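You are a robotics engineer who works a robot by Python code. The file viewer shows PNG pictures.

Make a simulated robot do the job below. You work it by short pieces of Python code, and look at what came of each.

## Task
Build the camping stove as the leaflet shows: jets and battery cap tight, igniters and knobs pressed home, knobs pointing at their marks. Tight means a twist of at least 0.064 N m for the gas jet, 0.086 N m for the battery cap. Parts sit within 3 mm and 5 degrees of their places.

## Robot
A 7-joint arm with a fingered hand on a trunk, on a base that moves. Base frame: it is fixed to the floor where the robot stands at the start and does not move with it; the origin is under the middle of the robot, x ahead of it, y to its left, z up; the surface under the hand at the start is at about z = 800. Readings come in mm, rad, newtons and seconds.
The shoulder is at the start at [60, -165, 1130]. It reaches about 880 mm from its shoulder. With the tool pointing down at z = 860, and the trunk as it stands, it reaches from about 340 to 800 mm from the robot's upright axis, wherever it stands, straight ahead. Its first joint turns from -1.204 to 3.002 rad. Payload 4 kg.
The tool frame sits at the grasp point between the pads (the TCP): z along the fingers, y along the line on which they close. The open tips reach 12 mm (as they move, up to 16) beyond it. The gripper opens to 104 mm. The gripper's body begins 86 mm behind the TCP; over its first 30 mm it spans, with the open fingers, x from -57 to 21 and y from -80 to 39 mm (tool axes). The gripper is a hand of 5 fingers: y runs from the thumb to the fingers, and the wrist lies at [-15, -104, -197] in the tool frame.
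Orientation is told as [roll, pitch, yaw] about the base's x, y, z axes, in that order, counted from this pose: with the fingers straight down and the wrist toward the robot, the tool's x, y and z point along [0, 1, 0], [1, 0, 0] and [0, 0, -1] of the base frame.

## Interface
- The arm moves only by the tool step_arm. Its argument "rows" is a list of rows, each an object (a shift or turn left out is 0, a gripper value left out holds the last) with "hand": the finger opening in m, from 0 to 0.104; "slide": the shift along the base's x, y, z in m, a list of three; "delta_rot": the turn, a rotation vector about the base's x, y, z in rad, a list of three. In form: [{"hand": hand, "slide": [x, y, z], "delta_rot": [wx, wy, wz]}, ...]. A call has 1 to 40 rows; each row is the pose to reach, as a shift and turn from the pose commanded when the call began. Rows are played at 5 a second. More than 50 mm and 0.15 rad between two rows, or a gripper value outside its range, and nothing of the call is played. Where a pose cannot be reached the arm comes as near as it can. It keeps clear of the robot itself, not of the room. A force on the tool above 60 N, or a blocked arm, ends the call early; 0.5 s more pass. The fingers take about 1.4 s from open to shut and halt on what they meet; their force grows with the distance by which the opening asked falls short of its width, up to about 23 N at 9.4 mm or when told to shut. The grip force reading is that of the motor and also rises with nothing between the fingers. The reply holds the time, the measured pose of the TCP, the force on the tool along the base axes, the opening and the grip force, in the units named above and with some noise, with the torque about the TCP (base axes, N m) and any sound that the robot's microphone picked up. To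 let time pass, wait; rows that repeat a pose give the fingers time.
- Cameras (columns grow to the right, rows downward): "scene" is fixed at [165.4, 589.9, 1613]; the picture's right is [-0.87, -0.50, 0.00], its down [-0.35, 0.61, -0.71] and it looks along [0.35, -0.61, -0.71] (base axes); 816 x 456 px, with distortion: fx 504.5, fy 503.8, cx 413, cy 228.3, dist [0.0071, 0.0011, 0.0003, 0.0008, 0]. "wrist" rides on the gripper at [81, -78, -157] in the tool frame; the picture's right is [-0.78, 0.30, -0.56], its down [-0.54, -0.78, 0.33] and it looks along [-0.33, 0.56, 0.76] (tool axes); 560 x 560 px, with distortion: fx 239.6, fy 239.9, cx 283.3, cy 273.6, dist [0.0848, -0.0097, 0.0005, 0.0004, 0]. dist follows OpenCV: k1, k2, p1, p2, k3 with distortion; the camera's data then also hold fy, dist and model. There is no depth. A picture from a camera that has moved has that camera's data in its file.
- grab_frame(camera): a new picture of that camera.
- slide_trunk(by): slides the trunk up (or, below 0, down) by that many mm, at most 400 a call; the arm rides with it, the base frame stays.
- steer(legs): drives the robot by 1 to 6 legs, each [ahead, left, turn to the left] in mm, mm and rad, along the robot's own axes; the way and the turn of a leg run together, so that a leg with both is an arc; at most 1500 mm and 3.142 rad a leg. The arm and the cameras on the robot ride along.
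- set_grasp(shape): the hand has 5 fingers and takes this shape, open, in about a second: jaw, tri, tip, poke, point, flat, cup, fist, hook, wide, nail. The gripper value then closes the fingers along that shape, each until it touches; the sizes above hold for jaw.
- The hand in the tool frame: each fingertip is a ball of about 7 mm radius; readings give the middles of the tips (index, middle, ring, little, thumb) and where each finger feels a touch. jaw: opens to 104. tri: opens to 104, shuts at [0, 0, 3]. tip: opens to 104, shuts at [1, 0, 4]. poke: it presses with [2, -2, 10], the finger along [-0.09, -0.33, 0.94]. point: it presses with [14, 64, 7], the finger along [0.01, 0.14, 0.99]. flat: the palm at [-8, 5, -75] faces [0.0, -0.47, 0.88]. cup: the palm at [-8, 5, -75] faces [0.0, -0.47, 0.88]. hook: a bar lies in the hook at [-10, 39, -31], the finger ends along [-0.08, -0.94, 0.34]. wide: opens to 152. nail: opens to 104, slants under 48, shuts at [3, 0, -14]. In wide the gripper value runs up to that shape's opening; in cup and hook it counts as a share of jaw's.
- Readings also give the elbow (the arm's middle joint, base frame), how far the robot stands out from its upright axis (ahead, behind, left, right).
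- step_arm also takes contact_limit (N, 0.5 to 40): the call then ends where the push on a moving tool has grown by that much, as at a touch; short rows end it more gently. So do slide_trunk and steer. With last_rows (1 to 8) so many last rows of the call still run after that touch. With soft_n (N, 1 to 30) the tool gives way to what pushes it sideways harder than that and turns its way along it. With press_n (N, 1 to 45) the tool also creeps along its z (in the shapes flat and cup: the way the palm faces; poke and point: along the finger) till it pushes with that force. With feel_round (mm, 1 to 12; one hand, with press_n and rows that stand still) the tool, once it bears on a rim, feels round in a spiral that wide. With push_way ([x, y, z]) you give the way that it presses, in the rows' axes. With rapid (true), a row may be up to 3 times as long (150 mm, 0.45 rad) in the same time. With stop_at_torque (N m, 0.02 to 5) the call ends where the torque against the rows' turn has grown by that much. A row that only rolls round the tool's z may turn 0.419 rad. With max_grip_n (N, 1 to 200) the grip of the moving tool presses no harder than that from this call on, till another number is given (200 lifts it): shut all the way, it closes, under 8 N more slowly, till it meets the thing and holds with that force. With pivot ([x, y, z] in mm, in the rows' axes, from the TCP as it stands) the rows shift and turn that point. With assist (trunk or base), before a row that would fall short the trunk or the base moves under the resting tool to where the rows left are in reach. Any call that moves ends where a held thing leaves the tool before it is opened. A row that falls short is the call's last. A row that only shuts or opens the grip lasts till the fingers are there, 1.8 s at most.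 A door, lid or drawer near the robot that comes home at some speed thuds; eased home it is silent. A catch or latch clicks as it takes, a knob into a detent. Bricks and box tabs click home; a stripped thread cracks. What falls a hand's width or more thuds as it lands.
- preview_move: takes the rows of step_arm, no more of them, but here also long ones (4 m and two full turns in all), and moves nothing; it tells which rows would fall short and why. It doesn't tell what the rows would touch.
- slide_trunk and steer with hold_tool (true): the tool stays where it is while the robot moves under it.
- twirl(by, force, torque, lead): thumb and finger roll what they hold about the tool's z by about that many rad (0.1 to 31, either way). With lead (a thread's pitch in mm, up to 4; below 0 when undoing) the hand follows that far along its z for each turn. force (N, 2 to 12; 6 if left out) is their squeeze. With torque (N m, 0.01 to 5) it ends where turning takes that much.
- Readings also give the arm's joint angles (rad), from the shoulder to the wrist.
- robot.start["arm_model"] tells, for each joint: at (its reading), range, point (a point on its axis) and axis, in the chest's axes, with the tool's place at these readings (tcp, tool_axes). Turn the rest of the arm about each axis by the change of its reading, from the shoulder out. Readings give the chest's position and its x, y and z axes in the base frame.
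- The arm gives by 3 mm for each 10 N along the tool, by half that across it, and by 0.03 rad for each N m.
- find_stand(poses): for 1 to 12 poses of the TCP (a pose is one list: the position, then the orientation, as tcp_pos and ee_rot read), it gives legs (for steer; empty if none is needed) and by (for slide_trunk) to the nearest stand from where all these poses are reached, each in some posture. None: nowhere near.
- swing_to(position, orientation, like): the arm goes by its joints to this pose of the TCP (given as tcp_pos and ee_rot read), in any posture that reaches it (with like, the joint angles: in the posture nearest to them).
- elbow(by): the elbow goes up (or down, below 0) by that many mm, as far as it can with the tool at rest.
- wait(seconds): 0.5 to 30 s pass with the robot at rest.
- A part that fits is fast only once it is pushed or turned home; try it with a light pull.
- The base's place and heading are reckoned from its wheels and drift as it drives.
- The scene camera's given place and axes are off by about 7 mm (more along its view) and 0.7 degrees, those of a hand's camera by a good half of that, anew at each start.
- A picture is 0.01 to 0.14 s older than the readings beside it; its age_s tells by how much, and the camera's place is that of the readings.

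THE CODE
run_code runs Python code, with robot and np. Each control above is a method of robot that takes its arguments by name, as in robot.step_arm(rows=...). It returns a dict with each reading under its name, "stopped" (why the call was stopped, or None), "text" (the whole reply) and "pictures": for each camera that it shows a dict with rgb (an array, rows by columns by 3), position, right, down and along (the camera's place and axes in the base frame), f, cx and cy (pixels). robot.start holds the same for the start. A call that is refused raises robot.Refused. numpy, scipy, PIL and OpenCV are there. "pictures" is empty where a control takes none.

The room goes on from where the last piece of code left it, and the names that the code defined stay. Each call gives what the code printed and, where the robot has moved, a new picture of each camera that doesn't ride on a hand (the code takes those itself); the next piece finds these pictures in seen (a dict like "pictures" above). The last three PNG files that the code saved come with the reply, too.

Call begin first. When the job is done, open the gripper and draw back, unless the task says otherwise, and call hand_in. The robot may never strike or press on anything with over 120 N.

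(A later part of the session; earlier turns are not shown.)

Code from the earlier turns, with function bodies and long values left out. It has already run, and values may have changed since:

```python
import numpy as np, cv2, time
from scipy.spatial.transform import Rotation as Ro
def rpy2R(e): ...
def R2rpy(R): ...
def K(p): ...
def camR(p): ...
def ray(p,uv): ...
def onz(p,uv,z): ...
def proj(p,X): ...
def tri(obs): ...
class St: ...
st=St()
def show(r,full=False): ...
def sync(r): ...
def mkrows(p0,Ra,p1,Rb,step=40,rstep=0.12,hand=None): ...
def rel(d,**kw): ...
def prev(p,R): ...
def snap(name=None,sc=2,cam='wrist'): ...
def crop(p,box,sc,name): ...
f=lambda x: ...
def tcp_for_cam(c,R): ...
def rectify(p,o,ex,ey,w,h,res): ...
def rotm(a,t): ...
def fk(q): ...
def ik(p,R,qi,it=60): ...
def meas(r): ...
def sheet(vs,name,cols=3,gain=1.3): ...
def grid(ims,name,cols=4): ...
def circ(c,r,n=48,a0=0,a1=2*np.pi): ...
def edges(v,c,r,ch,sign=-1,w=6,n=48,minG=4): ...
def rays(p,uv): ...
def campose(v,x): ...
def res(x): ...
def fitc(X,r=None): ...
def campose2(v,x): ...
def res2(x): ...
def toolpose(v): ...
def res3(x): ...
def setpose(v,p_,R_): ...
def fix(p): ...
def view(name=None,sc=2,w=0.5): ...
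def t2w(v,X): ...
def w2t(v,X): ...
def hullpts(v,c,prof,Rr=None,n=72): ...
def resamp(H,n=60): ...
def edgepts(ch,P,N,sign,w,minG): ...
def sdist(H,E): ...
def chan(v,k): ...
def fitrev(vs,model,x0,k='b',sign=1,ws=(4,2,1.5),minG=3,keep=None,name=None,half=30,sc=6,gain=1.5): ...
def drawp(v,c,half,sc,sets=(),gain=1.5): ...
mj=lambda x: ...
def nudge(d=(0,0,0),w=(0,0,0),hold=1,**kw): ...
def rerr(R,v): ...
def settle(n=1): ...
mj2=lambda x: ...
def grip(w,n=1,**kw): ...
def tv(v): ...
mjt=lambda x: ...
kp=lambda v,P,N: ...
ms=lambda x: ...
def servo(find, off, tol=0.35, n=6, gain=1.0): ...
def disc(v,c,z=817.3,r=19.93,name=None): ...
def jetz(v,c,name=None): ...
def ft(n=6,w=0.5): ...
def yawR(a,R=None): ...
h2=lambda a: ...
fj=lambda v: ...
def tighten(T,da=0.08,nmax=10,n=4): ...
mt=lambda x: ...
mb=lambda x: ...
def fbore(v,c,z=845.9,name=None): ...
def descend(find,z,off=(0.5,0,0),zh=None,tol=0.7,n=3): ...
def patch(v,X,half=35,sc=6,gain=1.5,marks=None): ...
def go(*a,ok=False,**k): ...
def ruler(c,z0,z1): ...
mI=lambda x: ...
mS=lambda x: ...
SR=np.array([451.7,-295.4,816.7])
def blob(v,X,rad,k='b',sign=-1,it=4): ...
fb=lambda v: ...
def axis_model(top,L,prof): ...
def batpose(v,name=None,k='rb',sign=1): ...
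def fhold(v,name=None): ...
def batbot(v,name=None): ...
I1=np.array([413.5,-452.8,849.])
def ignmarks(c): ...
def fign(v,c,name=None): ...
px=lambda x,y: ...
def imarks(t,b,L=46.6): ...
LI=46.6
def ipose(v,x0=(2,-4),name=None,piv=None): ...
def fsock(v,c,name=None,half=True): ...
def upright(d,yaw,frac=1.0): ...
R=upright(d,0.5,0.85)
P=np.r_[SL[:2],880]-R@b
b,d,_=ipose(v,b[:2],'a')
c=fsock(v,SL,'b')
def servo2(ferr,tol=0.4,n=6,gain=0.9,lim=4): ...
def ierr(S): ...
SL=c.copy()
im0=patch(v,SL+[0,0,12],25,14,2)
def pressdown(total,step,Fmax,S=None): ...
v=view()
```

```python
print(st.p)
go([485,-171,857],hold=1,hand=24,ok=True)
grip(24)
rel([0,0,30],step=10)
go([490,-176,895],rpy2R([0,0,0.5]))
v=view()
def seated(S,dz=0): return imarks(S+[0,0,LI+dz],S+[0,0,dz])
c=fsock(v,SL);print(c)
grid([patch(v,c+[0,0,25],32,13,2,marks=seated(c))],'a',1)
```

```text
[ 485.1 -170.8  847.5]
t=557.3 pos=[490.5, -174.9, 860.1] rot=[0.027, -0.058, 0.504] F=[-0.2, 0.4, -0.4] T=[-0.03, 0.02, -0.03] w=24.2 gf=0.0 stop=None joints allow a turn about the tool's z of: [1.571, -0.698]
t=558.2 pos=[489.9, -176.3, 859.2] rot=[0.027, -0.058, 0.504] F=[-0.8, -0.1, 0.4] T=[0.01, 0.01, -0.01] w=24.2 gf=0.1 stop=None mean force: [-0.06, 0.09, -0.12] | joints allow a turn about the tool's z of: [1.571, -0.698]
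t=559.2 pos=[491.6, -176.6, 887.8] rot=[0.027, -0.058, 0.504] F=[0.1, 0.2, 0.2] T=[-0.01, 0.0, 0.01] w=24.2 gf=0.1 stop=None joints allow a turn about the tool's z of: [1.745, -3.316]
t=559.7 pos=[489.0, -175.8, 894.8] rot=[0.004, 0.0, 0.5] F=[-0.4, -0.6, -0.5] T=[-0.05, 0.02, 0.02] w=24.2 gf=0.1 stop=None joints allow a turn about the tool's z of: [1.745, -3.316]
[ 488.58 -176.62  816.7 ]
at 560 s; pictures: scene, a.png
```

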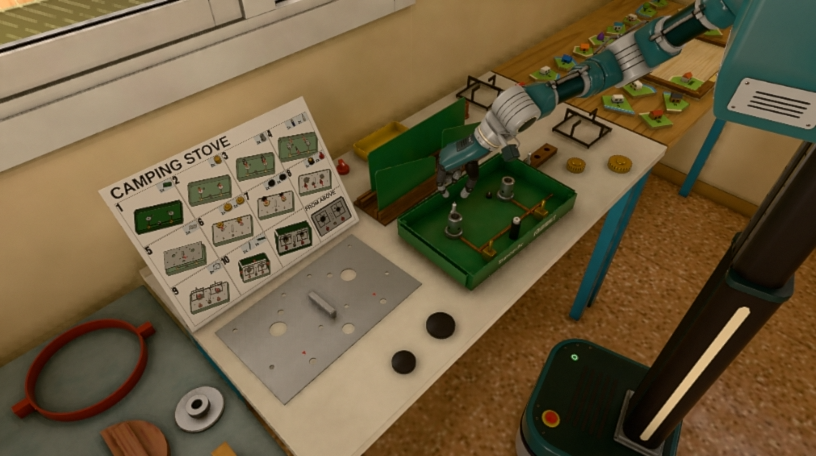

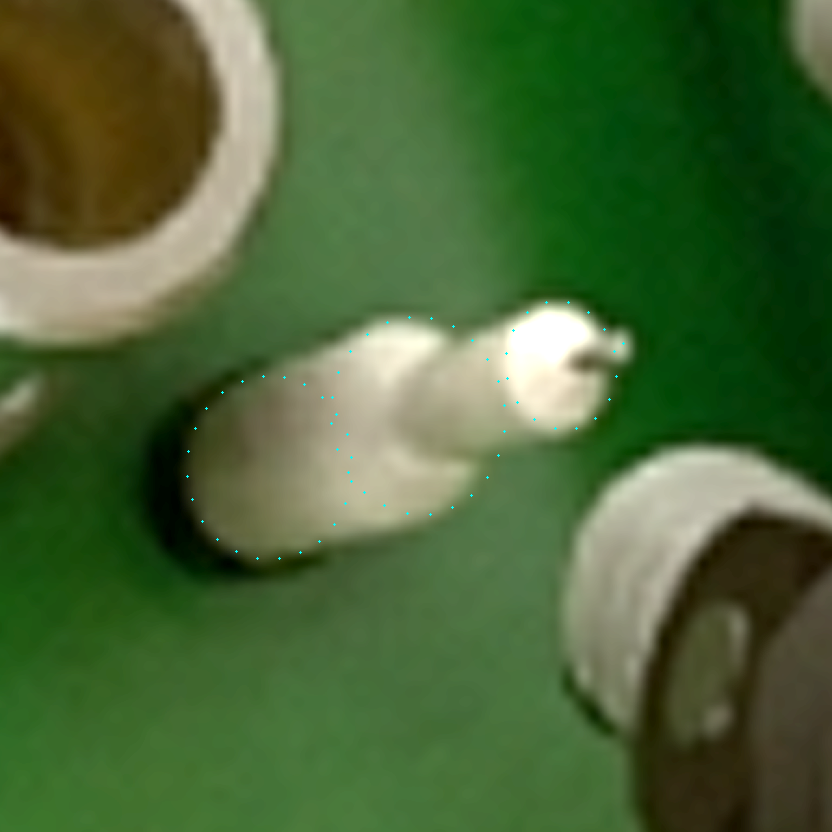

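```python
SL=c.copy()
rel([0,0,35])
go([420,-430,930],rpy2R([0,0,-0.25]),hand=24)
go([I1[0]+.5,I1[1]-.7,895],step=20); settle()
go([I1[0]+.5,I1[1]-.7,875],step=15)
v=view(); I1=fign(v,I1+[.5,-.7,0],'b'); print(I1)
Vp=descend(lambda v:fign(v,I1),843.5,off=(0.9,-0.8,0),zh=868,tol=0.6)
print(w2t(Vp,fign(Vp,I1,'c')))
ZI=Vp['p'][2]-849
grid([patch(tv(Vp),[0,0,15],30,13,1.8,marks=imarks([.9,-.8,ZI],[.9,-.8,ZI+46.6]))],'a',1)
```

```text
t=560.9 pos=[489.7, -177.6, 930.6] rot=[0.004, -0.001, 0.502] F=[-0.7, -0.5, 0.3] T=[0.0, -0.01, 0.02] w=24.2 gf=0.0 stop=None joints allow a turn about the tool's z of: [1.571, -3.491]
t=562.9 pos=[417.9, -427.6, 929.3] rot=[-0.001, -0.005, -0.247] F=[0.4, 0.3, 0.5] T=[0.01, -0.01, -0.02] w=24.2 gf=0.1 stop=None joints allow a turn about the tool's z of: [0.873, -4.538]
t=564.1 pos=[412.4, -453.6, 895.6] rot=[0.001, -0.002, -0.254] F=[-0.7, 0.9, 0.0] T=[-0.02, -0.02, -0.03] w=24.2 gf=0.1 stop=None joints allow a turn about the tool's z of: [1.745, -1.047]
t=565.8 pos=[414.3, -454.5, 875.6] rot=[0.002, -0.002, -0.248] F=[-1.1, -0.5, -0.5] T=[-0.04, 0.01, -0.03] w=24.2 gf=0.0 stop=None joints allow a turn about the tool's z of: [1.222, -1.047]
[ 414.16 -454.15  849.  ]
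t=567.2 pos=[414.9, -453.4, 867.9] rot=[0.002, -0.002, -0.248] F=[0.3, -0.2, -0.1] T=[-0.01, 0.01, -0.01] w=24.2 gf=0.0 stop=None joints allow a turn about the tool's z of: [1.222, -1.047]
servo 0 [ 413.61 -453.96  849.  ] err [-1.05 -1.12] z 868.3 rot [-0.93  2.41 -2.82]
servo 1 [ 413.5  -454.13  849.  ] err [-0.55 -0.4 ] z 867.9 rot [-1.25  2.34 -2.74]
servo 2 [ 413.72 -453.49  849.  ] err [1.15 0.3 ] z 868.8 rot [-0.99  1.21 -2.83]
t=571.3 pos=[413.7, -455.1, 842.8] rot=[0.002, -0.002, -0.248] F=[0.3, -0.6, -0.4] T=[-0.02, 0.0, 0.01] w=24.2 gf=0.2 stop=None joints allow a turn about the tool's z of: [1.396, -1.047]
servo 0 [ 413.52 -453.32  849.  ] err [0.72 0.3 ] z 843.1 rot [-1.32  2.43 -2.5 ]
servo 1 [ 413.58 -454.15  849.  ] err [ 0.67 -0.28] z 844.0 rot [-1.28  2.51 -2.51]
servo 2 [ 413.46 -454.55  849.  ] err [-0.03  0.04] z 844.4 rot [-1.28  1.29 -2.02]
[ 0.94 -0.83 -4.58]
at 574 s; pictures: scene, b.png, c.png, a.png
```

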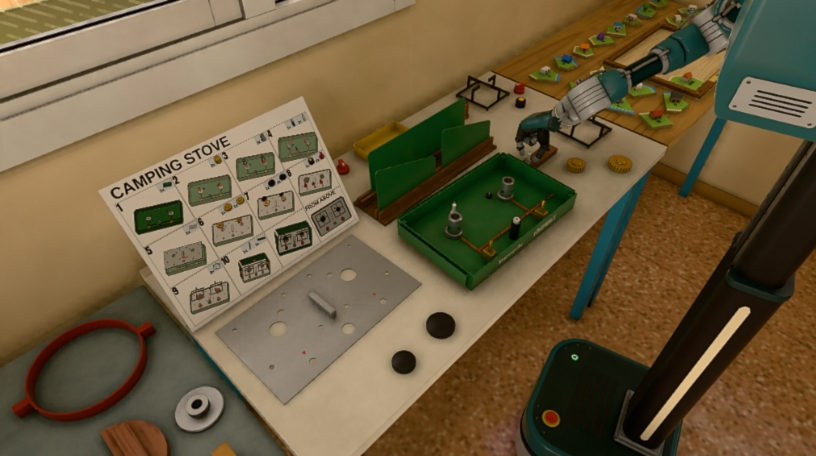

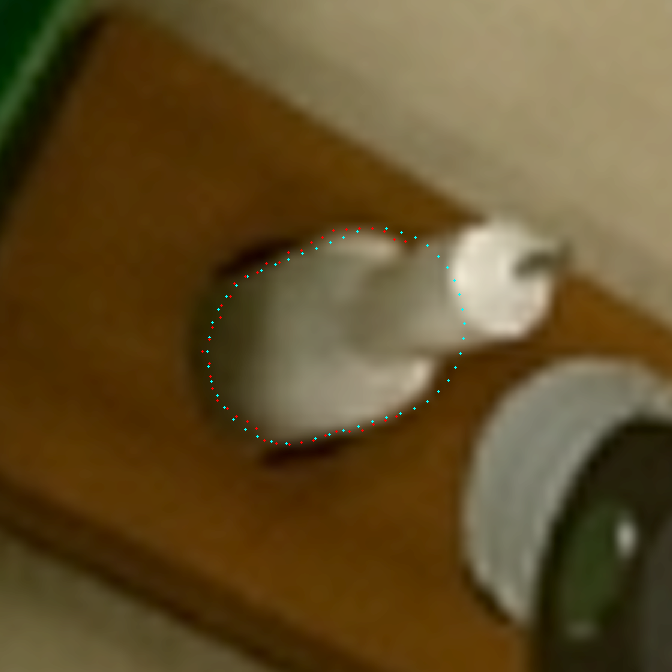

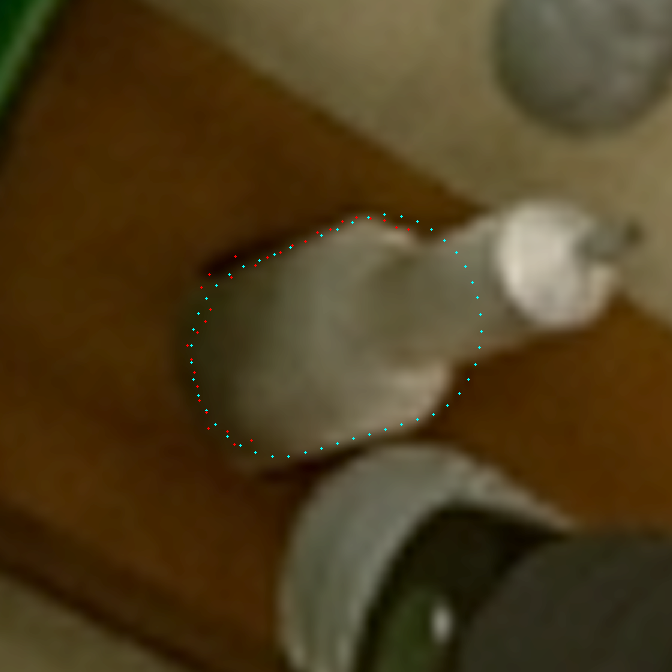

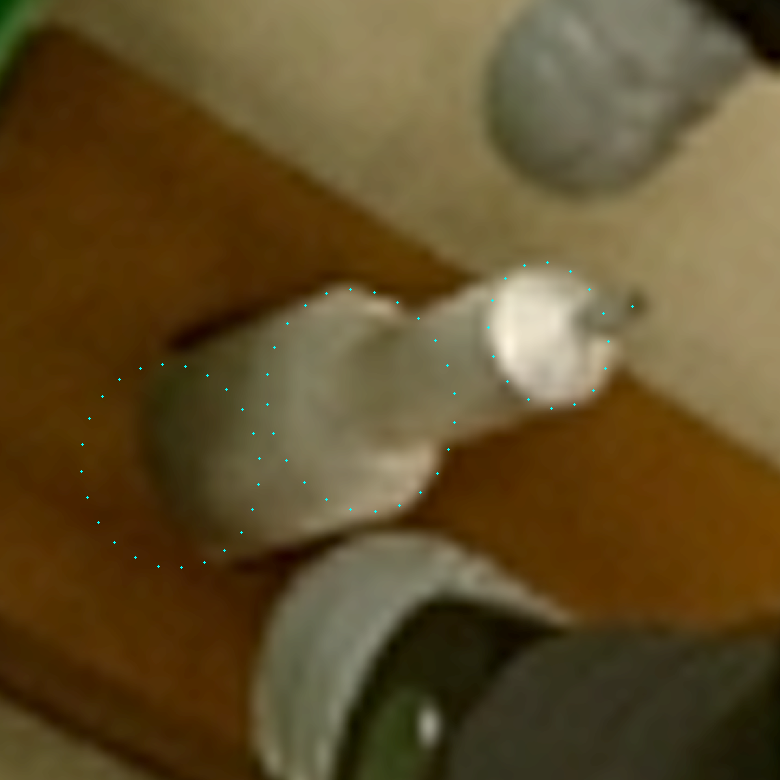

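```python
grip(0,2,max_grip_n=3.5)
rel([0,0,28],step=4,contact_limit=4)
rel([0,0,50],step=25)
R=rpy2R([0,0,-0.8])
prev([452,-296,925],R)
go([452,-296,925],R); print(st.last['joint angles'])
v=view(); b,d,m=ipose(v,name='a'); print(b,d,m, fsock(v,SR,'b',half=False))
```

```text
t=575.5 pos=[414.8, -454.6, 842.8] rot=[0.002, -0.002, -0.248] F=[-0.2, 0.4, 0.5] T=[0.04, -0.01, 0.01] w=0.6 gf=3.4 stop=None mean force: [0.15, 0.04, 0.4] | touch: [[2.0, 4.1, 4.6], -, -, -, [1.3, -4.2, 4.8]] | joints allow a turn about the tool's z of: [1.396, -1.047]
t=577.3 pos=[414.2, -454.6, 871.6] rot=[0.002, -0.004, -0.248] F=[-0.7, 0.4, -0.4] T=[0.02, -0.01, 0.02] w=0.5 gf=3.4 stop=None touch: [[1.1, 3.6, 4.2], -, -, -, [1.1, -4.1, 3.6]] | joints allow a turn about the tool's z of: [1.222, -1.047]
t=578.1 pos=[413.7, -455.6, 921.3] rot=[-0.004, 0.003, -0.248] F=[-0.3, -0.9, 0.3] T=[0.0, 0.03, 0.0] w=0.5 gf=3.9 stop=None touch: [[2.1, 4.0, 3.5], -, -, -, [0.5, -3.5, 3.8]] | joints allow a turn about the tool's z of: [1.571, -1.047]
every row is in reach
fingertips at the last pose, as now bent (base frame): [[459.0, -301.0, 922.0], [444.0, -299.0, 980.0], [430.0, -308.0, 988.0], [421.0, -316.0, 993.0], [446.0, -289.0, 923.0]]
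t=580.2 pos=[453.4, -294.3, 925.3] rot=[-0.003, -0.001, -0.797] F=[0.1, 0.0, -0.2] T=[-0.01, 0.0, 0.0] w=0.5 gf=3.2 stop=None touch: [[1.6, 3.2, 3.6], -, -, -, [2.0, -3.6, 3.8]] | joints allow a turn about the tool's z of: [0.524, -5.061]
[0.421, 0.298, -1.011, 1.841, -0.138, -1.93, 1.669]
[ 0.86 -0.66 41.99] [-0.02  0.03  1.  ] 0.11507722075998572 [ 451.53 -296.21  816.7 ]
at 581 s; pictures: scene, a.png, b.png
```

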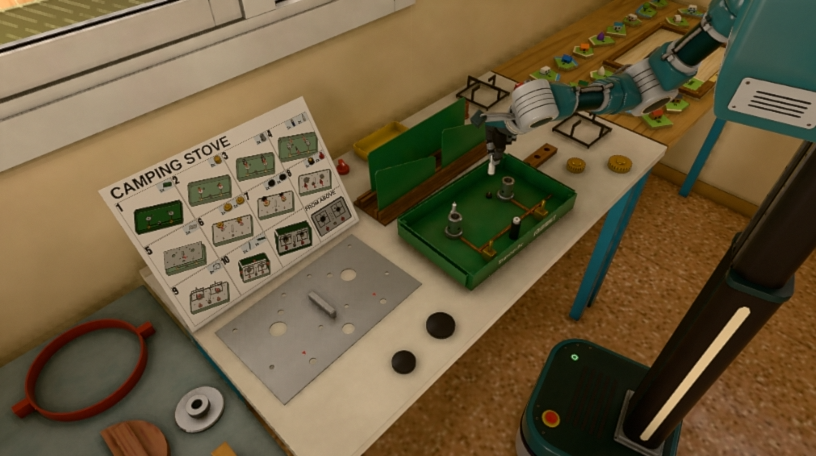

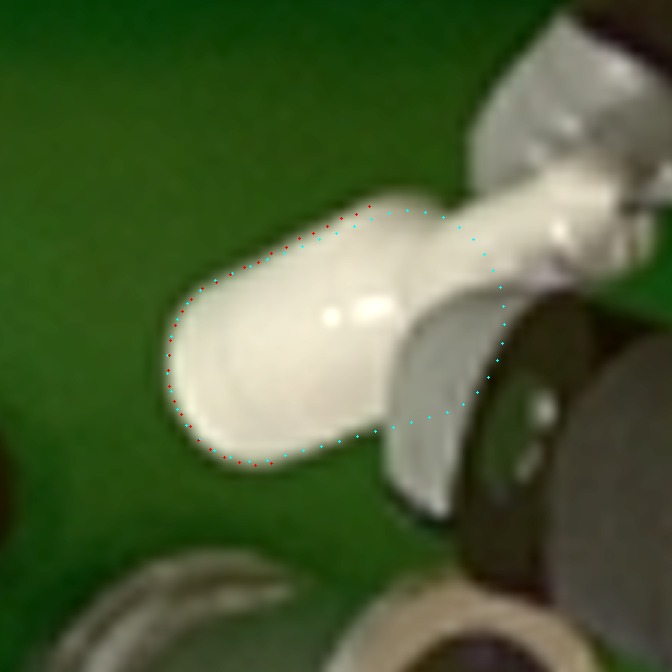

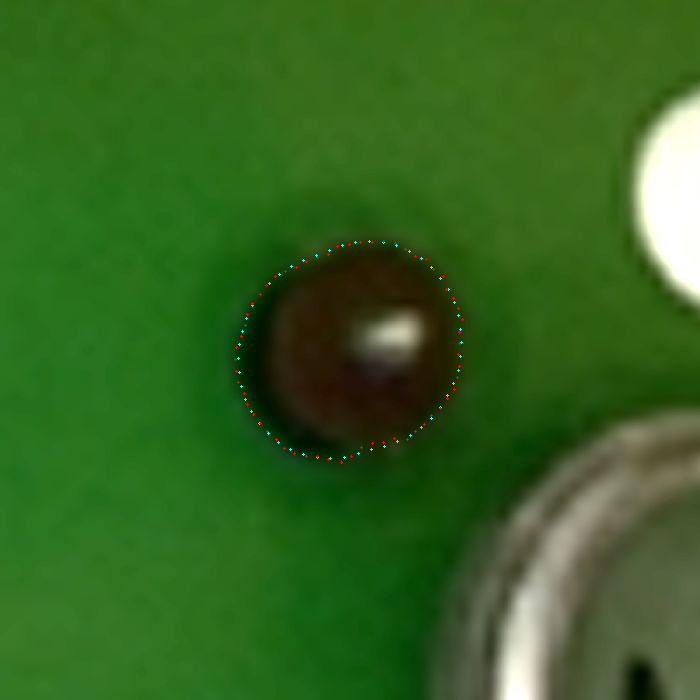

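```python
PIV=(1.5,-0.1)
def ierr(S):
    def f(v):
        b,d,_=ipose(v,st.b[:2],piv=PIV); st.b=b; c=fsock(v,S); bw=t2w(v,b)[0]; st.bw=bw; st.dw=v['Rt']@d
        return c[:2]-bw[:2]
    return f
SR=fsock(v,SR,half=False); st.b=b
e=ierr(SR)(v); print(e,st.dw); settle()
P=np.r_[SR[:2],845]-st.R@st.b
go(P,step=14,contact_limit=3)
v=view(); e=ierr(SR)(v); print(e,st.dw)
rel([e[0],e[1],830-st.bw[2]],step=7,contact_limit=3)
v,e=servo2(ierr(SR)); print(st.bw,st.dw)
im0=patch(v,SR+[0,0,12],25,14,2)
r=rel([0,0,-13],step=1,contact_limit=1.5)
v=view(); print(ierr(SR)(v),st.bw,st.dw,st.b,v['r']['ft_force'])
grid([im0,patch(v,SR+[0,0,12],25,14,2)],'a',2)
```

```text
[-1.61 -2.24] [-0.02 -0.   -1.  ]
t=584.3 pos=[450.1, -295.8, 886.5] rot=[0.004, 0.0, -0.806] F=[-0.1, -0.7, 0.4] T=[-0.01, 0.01, -0.04] w=0.7 gf=3.9 stop=None touch: [[1.3, 4.0, 4.0], -, -, -, [1.1, -3.0, 3.8]] | joints allow a turn about the tool's z of: [0.698, -5.061]
[ 0.8  -0.72] [-0.03 -0.   -1.  ]
t=585.8 pos=[451.4, -298.7, 871.5] rot=[0.004, 0.0, -0.806] F=[0.4, -0.5, -0.2] T=[0.02, 0.0, -0.01] w=0.7 gf=3.5 stop=None touch: [[2.1, 4.2, 4.9], -, -, -, [0.3, -2.5, 3.7]] | joints allow a turn about the tool's z of: [0.698, -1.92]
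servo 0 err [-0.    0.99] z 872.2
servo 1 err [-1.48 -1.02] z 872.8
servo 2 err [0.17 0.82] z 872.5
servo 3 err [1.32 0.25] z 872.4
servo 4 err [-1.05 -0.28] z 872.3
servo 5 err [-0.09  0.35] z 873.4
[ 451.5  -296.51  831.37] [-0.02  0.   -1.  ]
t=595.0 pos=[450.0, -298.1, 858.3] rot=[0.004, 0.0, -0.806] F=[-0.5, -0.3, -0.2] T=[0.0, -0.03, 0.01] w=0.4 gf=3.6 stop=None touch: [[1.5, 4.6, 3.8], -, -, -, [0.7, -2.4, 4.2]] | joints allow a turn about the tool's z of: [0.873, -1.92]
[0.1  0.78] [ 451.49 -297.05  816.95] [-0.02 -0.02 -1.  ] [ 0.32 -0.22 42.  ] [0.0, -0.4, -0.9]
at 596 s; pictures: scene, a.png
```

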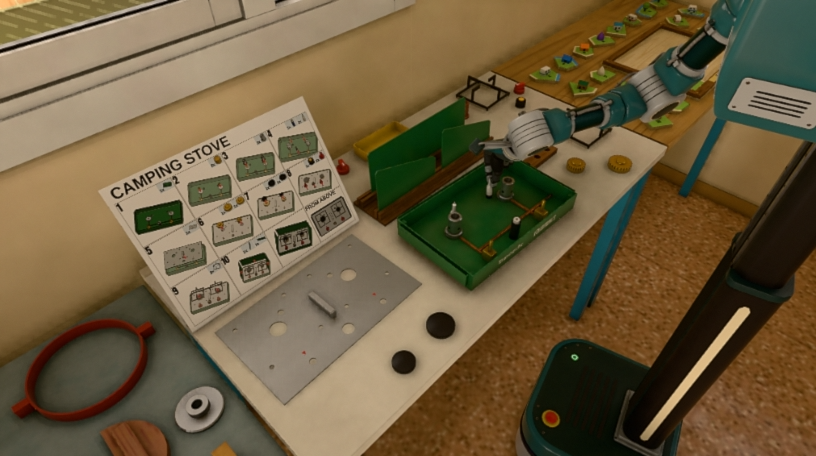

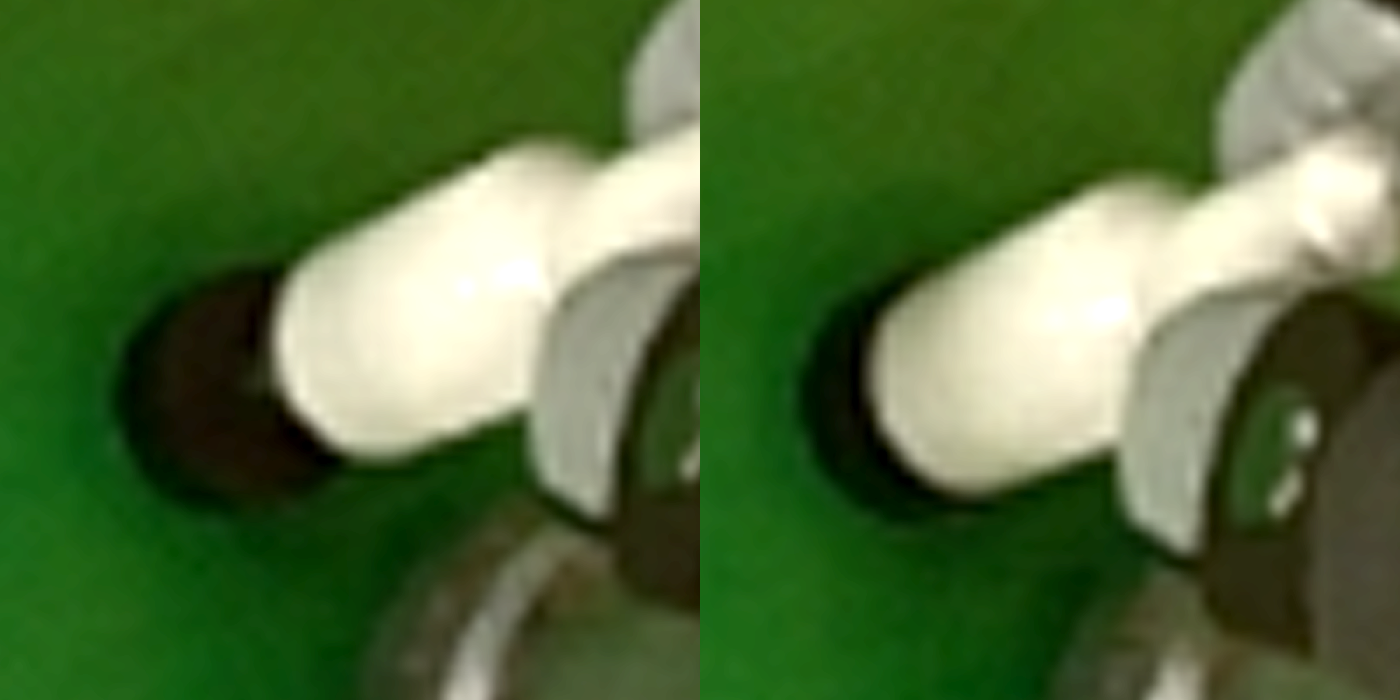

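```python
r=rel([0,0,-4],step=1,contact_limit=3)
grip(22)
rel([0,0,45],step=10)
v=view(); c=fsock(v,SR);print(c); SR=c
im0=patch(v,c+[0,0,25],32,11,2,marks=seated(c))
go([452,-296,930],rpy2R([0,0,-0.3]))
r=robot.set_grasp(shape='poke');show(r);print(r['fingertips'])
v=view('b')
grid([im0,patch(v,t2w(v,[2,0,5])[0],32,11,2,marks=t2w(v,[[2,-2,10],v['r']['fingertips'][0]]))],'a',2)
```

```text
t=596.8 pos=[449.5, -298.1, 856.4] rot=[0.006, 0.0, -0.806] F=[0.1, -0.8, 0.9] T=[-0.02, 0.01, -0.01] w=0.4 gf=3.3 stop=None touch: [[1.8, 4.2, 5.0], -, -, -, [1.2, -2.4, 4.1]] | joints allow a turn about the tool's z of: [0.873, -1.92]
t=598.3 pos=[450.6, -296.0, 854.5] rot=[0.004, 0.0, -0.806] F=[0.0, -0.6, -0.4] T=[0.03, 0.0, -0.01] w=19.6 gf=0.1 stop=None mean force: [-0.06, -0.09, 0.3] | joints allow a turn about the tool's z of: [0.873, -1.92]
t=599.8 pos=[450.2, -296.8, 901.0] rot=[0.004, -0.001, -0.803] F=[0.4, -0.3, -0.1] T=[-0.03, 0.03, -0.02] w=19.6 gf=0.0 stop=None joints allow a turn about the tool's z of: [0.698, -5.061]
[ 450.76 -295.97  816.7 ]
t=601.7 pos=[450.7, -295.6, 931.1] rot=[-0.001, 0.001, -0.306] F=[0.3, 0.4, -0.8] T=[0.01, 0.0, -0.01] w=19.5 gf=0.1 stop=None joints allow a turn about the tool's z of: [1.047, -4.538]
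t=603.3 pos=[450.7, -295.3, 931.3] rot=[0.001, 0.001, -0.306] F=[-0.4, -0.6, -0.7] T=[-0.01, 0.01, 0.0] w=0.0 gf=0.2 stop=None 
[[1.8, 4.5, 4.2], [-8.3, -2.6, -45.2], [-25.3, -8.1, -48.7], [-37.7, -8.2, -56.1], [11.4, 0.0, -37.2]]
at 604 s; pictures: scene, b.png, a.png
```

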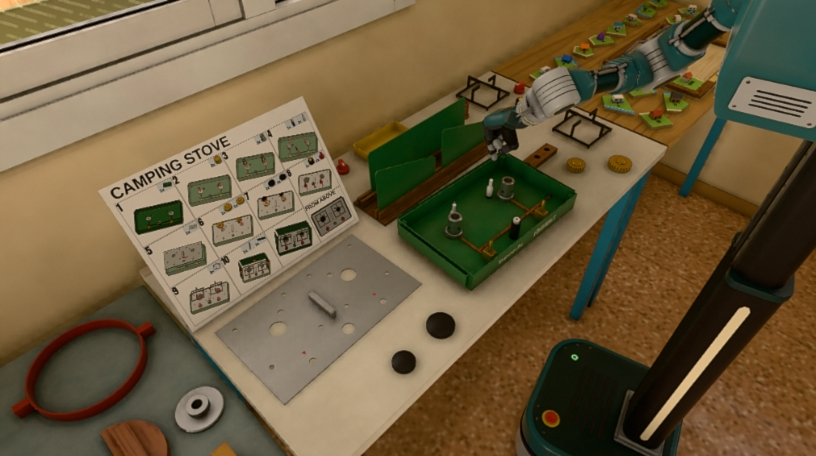

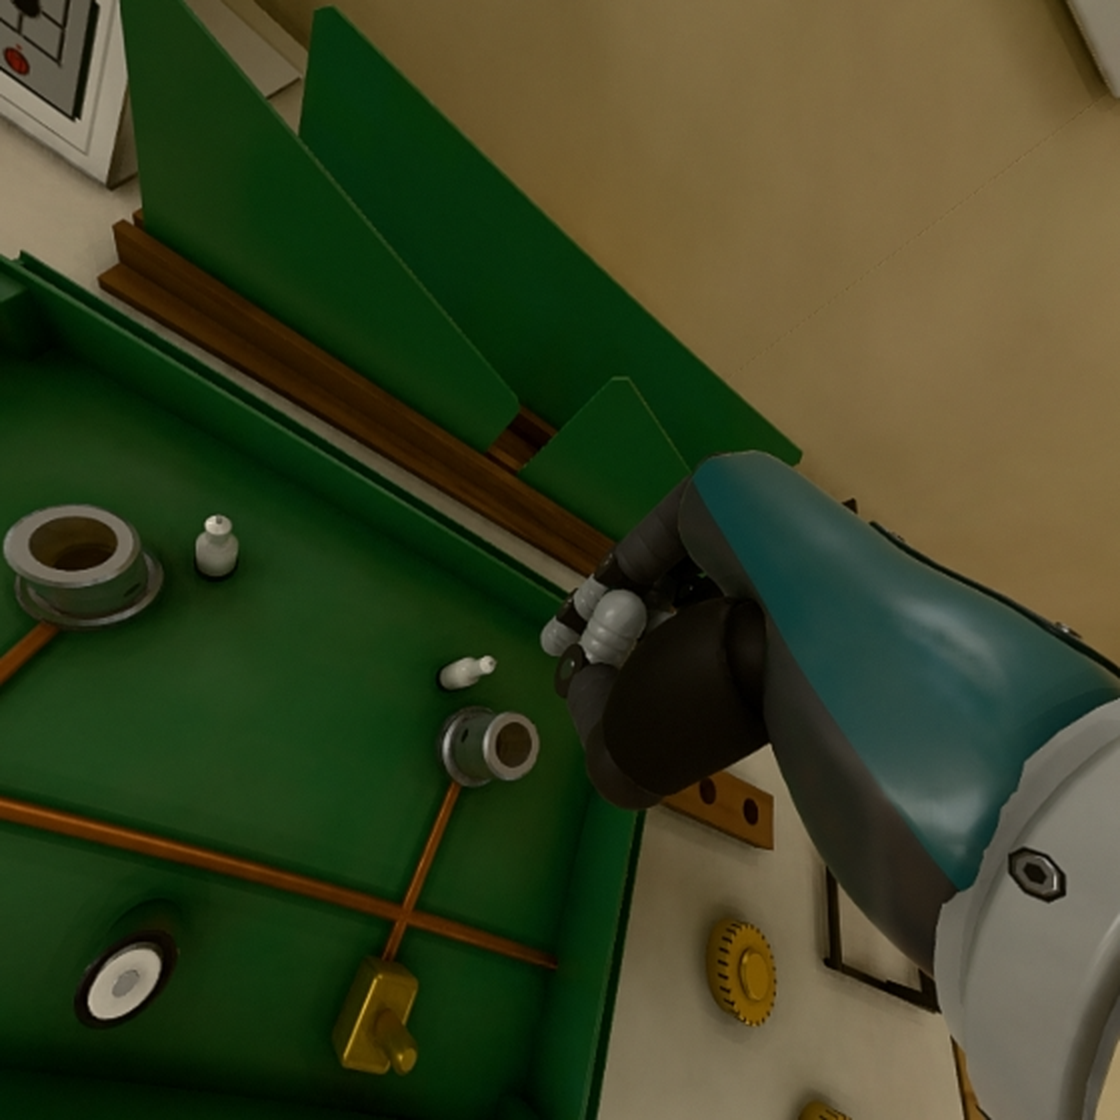

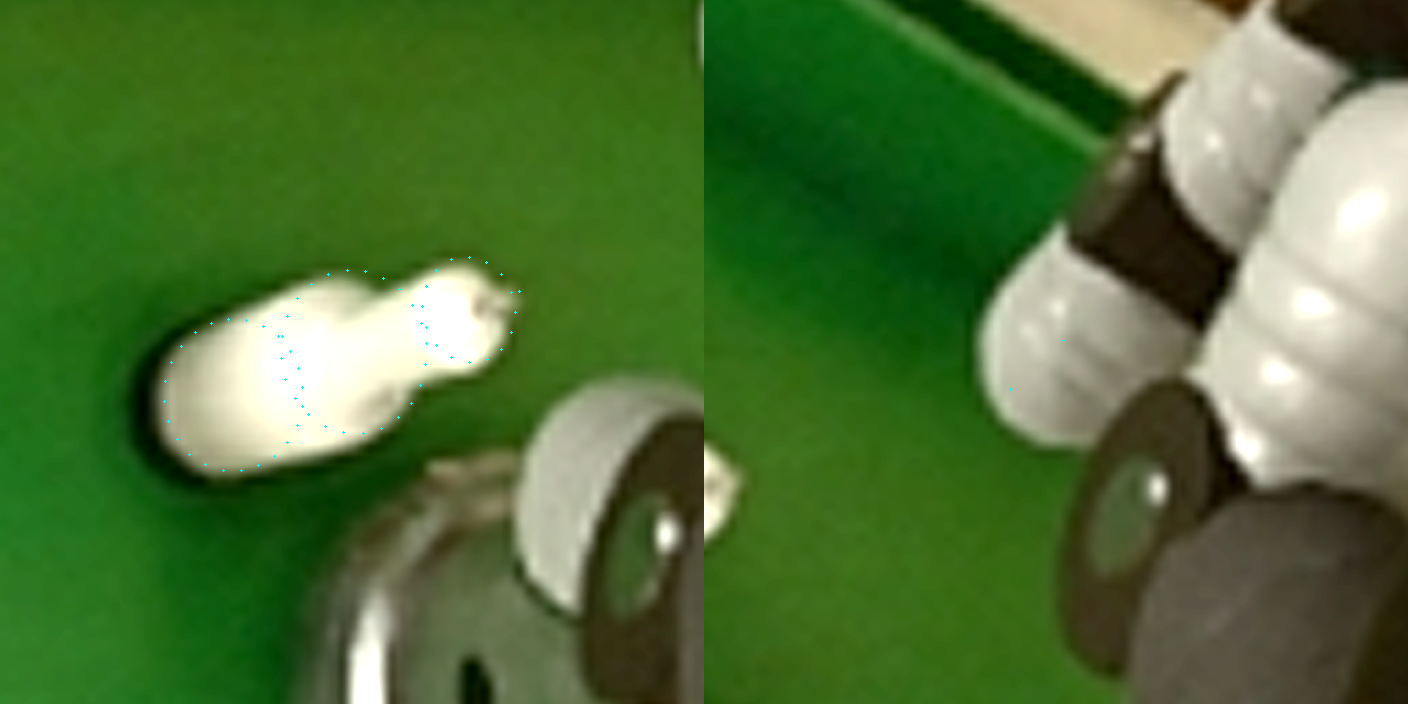

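```python
PK=np.array([1.8,3.8,11.])
def ftop(v,S,z=862.8):
    x,m,n_=fitrev([v],lambda x:([x[0],x[1],0],[(6.9,816.7),(6.9,842)]),S[:2],'b',-1,ws=(3,1.5),keep=lambda v,P,N:N[:,0]<0.3); return np.r_[x,z]
def poke(S,R,zt,Fmax=15,find=None):
    go(np.r_[S[:2]-(R@PK)[:2],zt+40],R); settle()
    go(np.r_[S[:2]-(R@PK)[:2],zt+20],step=10,contact_limit=3)
    if find: servo(find,PK,tol=0.6,n=3)
    r=rel([0,0,-22],step=2,contact_limit=2.5)
    if not r['stopped']: return r
    for i in range(14):
        r=go(st.p-[0,0,0.8],hold=2,q=True)
        ex=[l for l in r['text'].split('\n') if l.startswith(('touch','sound','mean')) or 'click' in l]
        print(r['tcp_pos'],r['ft_force'],ex)
        if r['ft_force'][2]>Fmax or np.hypot(*r['ft_force'][:2])>7: break
    v=view(); st.pv=v
    rel([0,0,35],step=10)
poke(SR,rpy2R([0,0,-0.3]),871,15,lambda v:ftop(v,SR))
v=view(); c=fsock(v,SR); print(c,ftop(v,SR))
grid([patch(st.pv,c+[0,0,35],32,11,2),patch(v,c+[0,0,25],32,11,2,marks=seated(c))],'a',2)
```

```text
t=604.5 pos=[445.2, -297.5, 912.3] rot=[0.001, 0.001, -0.306] F=[0.5, 0.2, 0.4] T=[-0.01, 0.0, 0.0] w=0.0 gf=0.1 stop=None joints allow a turn about the tool's z of: [0.698, -4.538]
t=606.6 pos=[447.3, -295.8, 892.2] rot=[0.002, 0.003, -0.299] F=[-0.3, -0.2, 0.3] T=[0.02, 0.0, -0.02] w=0.0 gf=0.1 stop=None joints allow a turn about the tool's z of: [1.222, -4.538]
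servo 0 [ 451.55 -295.78  862.8 ] err [ 0.62 -0.93] z 892.3 rot [-3.16 -2.67 -1.19]
servo 1 [ 451.3  -295.77  862.8 ] err [-0.31  0.23] z 891.9 rot [-3.74 -2.33 -0.95]
t=610.7 pos=[448.0, -295.2, 869.1] rot=[0.004, 0.003, -0.299] F=[-0.2, 0.0, -0.2] T=[0.0, 0.03, -0.01] w=0.0 gf=0.0 stop=None joints allow a turn about the tool's z of: [1.222, -1.571]
[ 452.16 -296.54  816.7 ] [ 452.74 -296.51  862.8 ]
Traceback (most recent call last):
  File "code79", line 20, in <module>
    grid([patch(st.pv,c+[0,0,35],32,11,2),patch(v,c+[0,0,25],32,11,2,marks=seated(c))],'a',2)
                ^^^^^
AttributeError: 'St' object has no attribute 'pv'. Did you mean: 'p'?
at 611 s; pictures: scene
```

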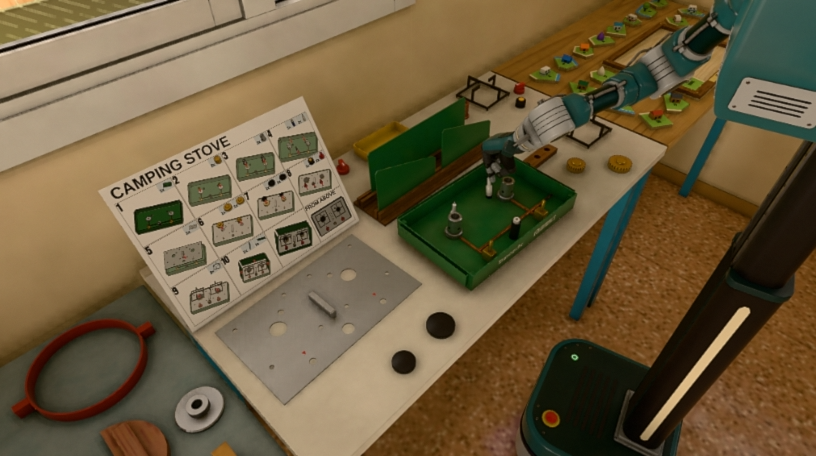

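```python
v=view(); print(v['r']['text'])
grid([patch(v,SR+[0,0,35],32,13,2,marks=np.vstack([seated(SR),t2w(v,v['r']['fingertips'][0])]))],'a',1)
```

```text
time: 611.7
tcp_pos: [448.1, -295.4, 869.3]
ee_rot: [0.002, 0.003, -0.299]
ft_force: [0.3, 0.2, -0.1]
mean force: [0.23, -0.01, 0.49]
torque: [-0.02, 0.0, -0.02]
width: 0.0
gripper_force: 0.1
shape: poke
fingertips: [[2.7, 0.1, 3.0], [-8.9, -3.6, -46.9], [-25.2, -6.7, -55.0], [-37.0, -8.4, -61.6], [6.1, -3.0, -41.1]]
joint angles: [0.401, 0.487, -1.14, 1.843, -0.073, -1.473, 1.443]
elbow: [189.4, -560.8, 1086.2]
trunk travel left (down, up): [-860.0, 50.0]
robot x, y, heading: [1.8, -252.1, -0.007]
stands out: [488.0, 240.0, 240.0, 383.0]
chest position: [7.0, -253.4, 1365.1]
chest axes: [[1.0, -0.0058, -0.0017], [0.0058, 1.0, 0.0019], [0.0017, -0.0019, 1.0]]
at 612 s; pictures: scene, a.png
```

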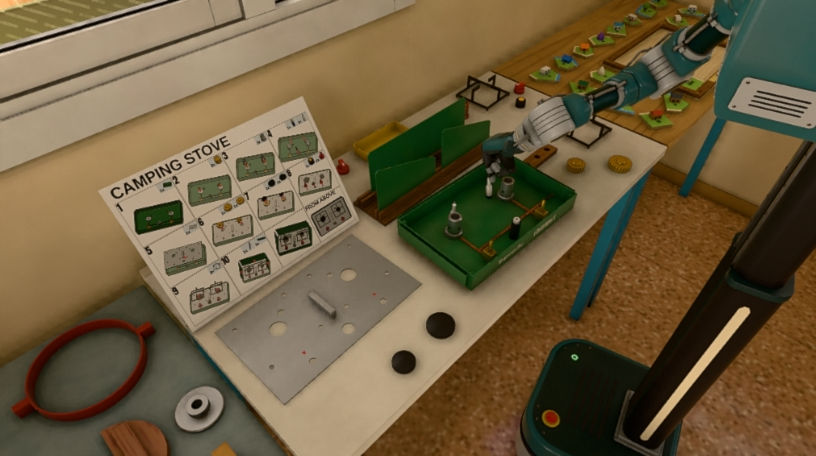

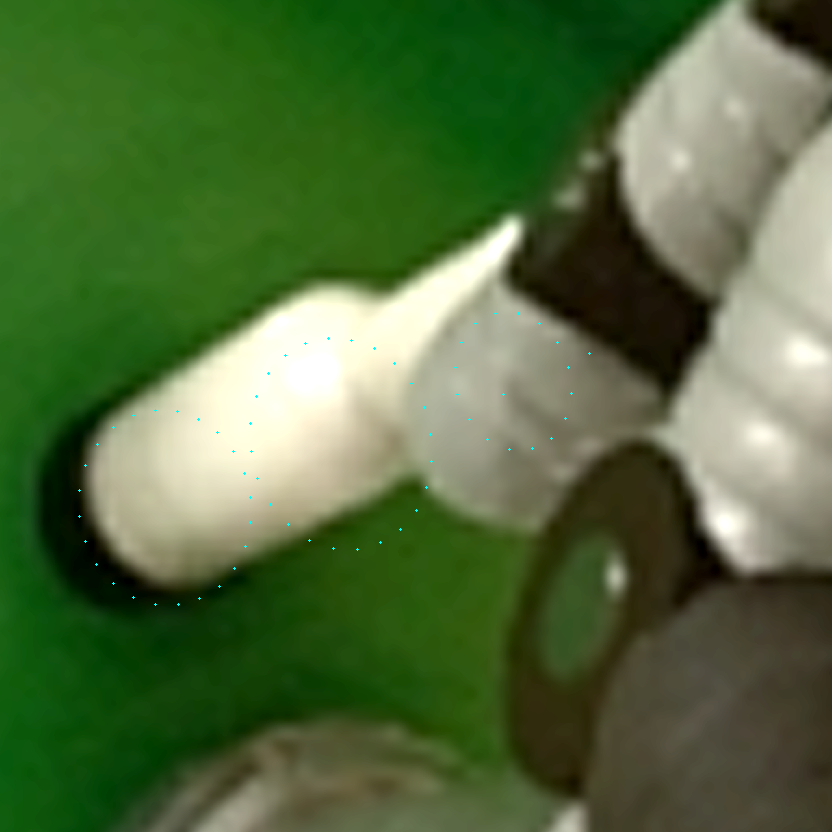

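```python
rel([0,0,26],step=3)
v=view(); print(v['r']['fingertips'])
grid([patch(v,SR+[0,0,35],32,13,2,marks=np.vstack([seated(SR),t2w(v,v['r']['fingertips'][0])]))],'a',1)
```

```text
t=613.9 pos=[447.5, -298.0, 892.4] rot=[0.004, 0.003, -0.299] F=[-0.3, 0.0, -0.2] T=[0.01, 0.02, 0.03] w=0.0 gf=0.1 stop=None joints allow a turn about the tool's z of: [1.222, -4.538]
[[2.7, 0.1, 3.0], [-8.9, -3.6, -46.9], [-25.2, -6.7, -55.0], [-37.0, -8.4, -61.6], [6.1, -3.0, -41.1]]
at 614 s; pictures: scene, a.png
```

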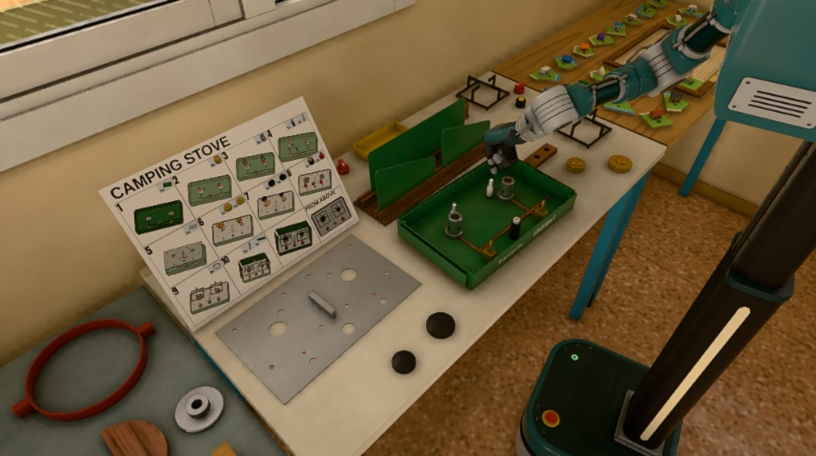

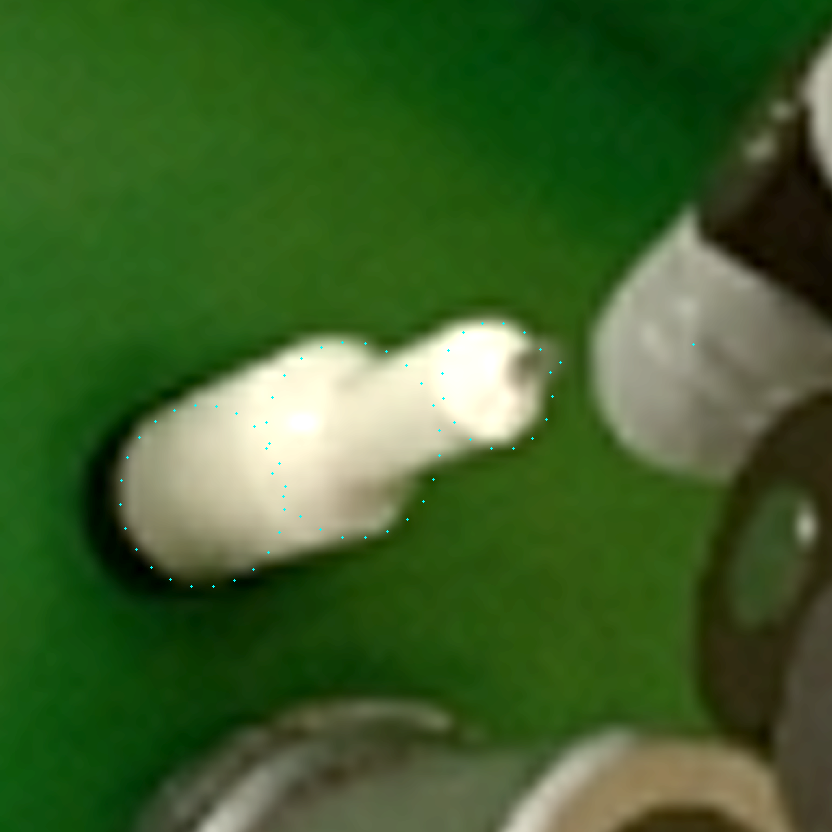

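```python
PK=np.array([2.4,-0.3,10.])
def ftop2(v,S,z=862.8):
    x,m,n_=fitrev([v],lambda x:([x[0],x[1],0],[(4.2,z)]),S[:2],'b',-1,ws=(3,1.5),keep=lambda v,P,N:N[:,0]>-0.2); return np.r_[x,z]
print(ftop(v,SR),ftop2(v,SR))
rel([3,0,0]); servo(lambda v:ftop(v,SR),PK,tol=0.5,n=5)
ims=[]
for i in range(5):
    r=rel([0,0,-6 if i==0 else -3.5],step=1.2,contact_limit=2,q=True)
    v=view(); print(v['p'],w2t(v,ftop(v,SR)),v['r']['ft_force'],[l for l in v['r']['text'].split('\n') if l.startswith('touch')]); ims.append(patch(v,SR+[0,0,35],30,7,2,marks=seated(SR)))
    if r['stopped'] or 'touch' in v['r']['text']: break
grid(ims,'a',3)
```

```text
[ 451.35 -295.96  862.8 ] [ 451.03 -295.25  862.8 ]
t=615.0 pos=[448.9, -297.4, 893.2] rot=[0.002, 0.003, -0.299] F=[0.3, 1.0, 0.3] T=[0.04, 0.03, 0.01] w=0.0 gf=0.0 stop=None joints allow a turn about the tool's z of: [1.222, -4.538]
servo 0 [ 450.87 -296.11  862.8 ] err [ 0.52 -1.1 ] z 893.3 rot [-3.58 -1.91 -2.02]
servo 1 [ 450.87 -296.01  862.8 ] err [-0.06 -0.92] z 893.5 rot [-3.01 -2.38 -1.23]
servo 2 [ 451.43 -295.2   862.8 ] err [0.1  0.24] z 893.8 rot [-3.45 -1.8  -1.39]
[ 450.19 -298.46  888.5 ] [ 2.24  0.64 25.7 ] [0.7, 0.6, 1.2] []
[ 451.05 -298.17  884.18] [ 2.77 -0.18 21.39] [0.1, -0.1, -0.8] []
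[ 450.57 -298.54  881.7 ] [ 3.17 -0.04 18.91] [0.8, 0.2, 0.1] []
[ 449.66 -299.58  879.15] [ 3.47  0.29 16.36] [0.0, -0.3, 0.7] ['touch: [[2.5, 0.0, 9.8], -, -, -, -]']
at 624 s; pictures: scene, a.png
```

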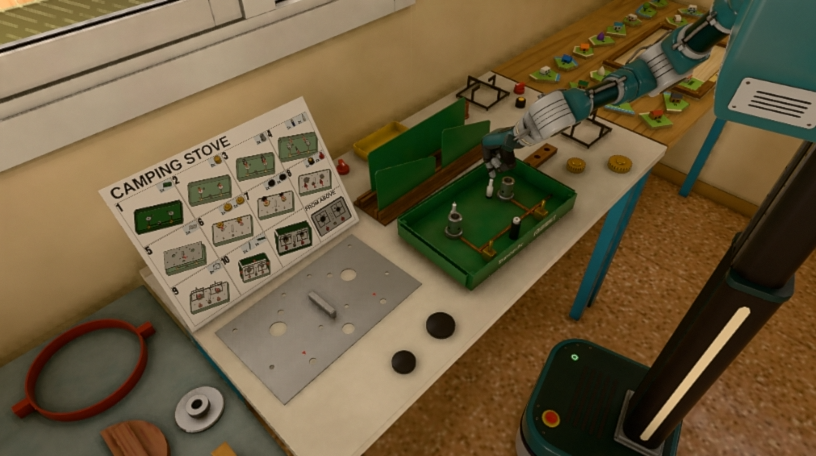

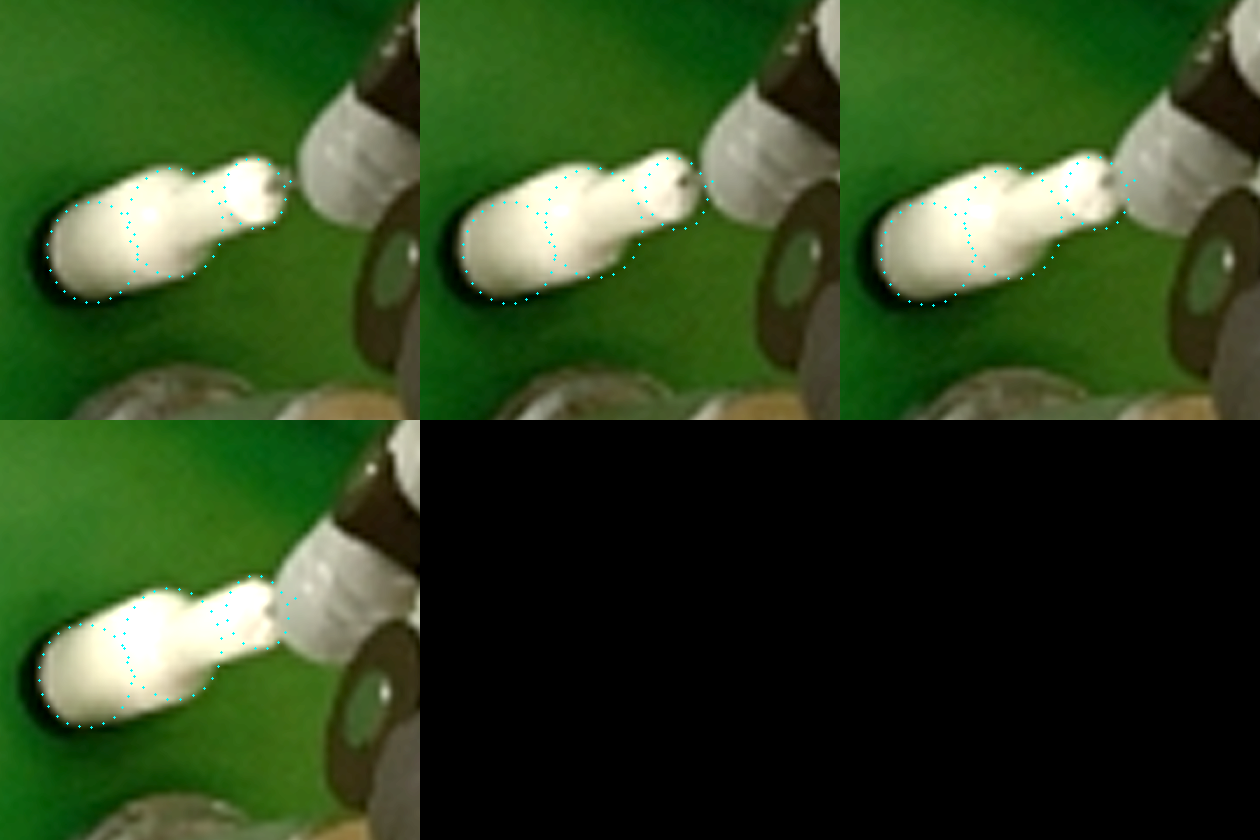

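```python
def press(Fmax,n=14,step=0.8,lat=6):
    for i in range(n):
        r=go(st.p-[0,0,step],hold=2,q=True)
        known=('time','tcp_pos','ee_rot','ft_force','torque','width','gripper_force','shape','fingertips','joint','elbow','trunk travel','robot x','stands out','chest ')
        print(r['tcp_pos'],r['ft_force'],[l for l in r['text'].split('\n') if l.strip() and not l.startswith(known)])
        if r['ft_force'][2]>Fmax or np.hypot(*r['ft_force'][:2])>lat or 'touch' not in r['text']: break
press(15)
v=view(); im0=patch(v,SR+[0,0,35],32,11,2,marks=seated(SR))
rel([0,0,30],step=10)
v=view(); c=fsock(v,SR); print(c,ftop(v,SR))
grid([im0,patch(v,c+[0,0,25],32,11,2,marks=seated(c))],'a',2)
```

```text
[451.1, -299.4, 877.7] [0.9, -0.8, 2.5] ['mean force: [-0.2, -0.53, 3.17]', 'touch: [[2.8, 0.2, 9.5], -, -, -, -]', 'heard: snap']
[453.1, -299.7, 877.2] [3.2, -2.6, 3.2] ['mean force: [1.85, -1.74, 4.09]', 'touch: [[4.1, -1.3, 8.7], -, -, -, -]']
[453.4, -299.8, 877.1] [3.3, -1.6, 4.3] ['mean force: [3.47, -1.56, 4.47]', 'touch: [[3.5, -1.6, 9.4], -, -, -, -]']
[453.3, -299.8, 877.1] [4.5, -1.6, 3.7] ['mean force: [3.72, -1.8, 4.4]', 'touch: [[4.4, -2.4, 9.2], -, -, -, -]']
[453.0, -301.6, 878.0] [3.8, -2.2, 6.5] ['mean force: [3.9, -2.75, 6.61]', 'touch: [[3.8, -3.3, 7.8], -, -, -, -]']
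[452.5, -300.3, 878.7] [1.9, -1.4, 8.5] ['mean force: [3.42, -2.75, 8.55]', 'touch: [[3.1, -1.9, 8.0], -, -, -, -]']
[454.0, -300.9, 876.8] [5.4, -3.5, 8.2] ['mean force: [4.16, -2.64, 8.49]', 'touch: [[2.8, -3.1, 8.0], -, -, -, -]']
t=632.1 pos=[450.3, -299.2, 903.1] rot=[0.002, 0.003, -0.299] F=[-0.1, 0.1, -0.3] T=[-0.02, 0.01, -0.01] w=0.0 gf=0.0 stop=None joints allow a turn about the tool's z of: [1.047, -4.538]
[ 451.68 -296.29  816.7 ] [ 451.53 -296.52  862.8 ]
at 633 s; pictures: scene, a.png
```

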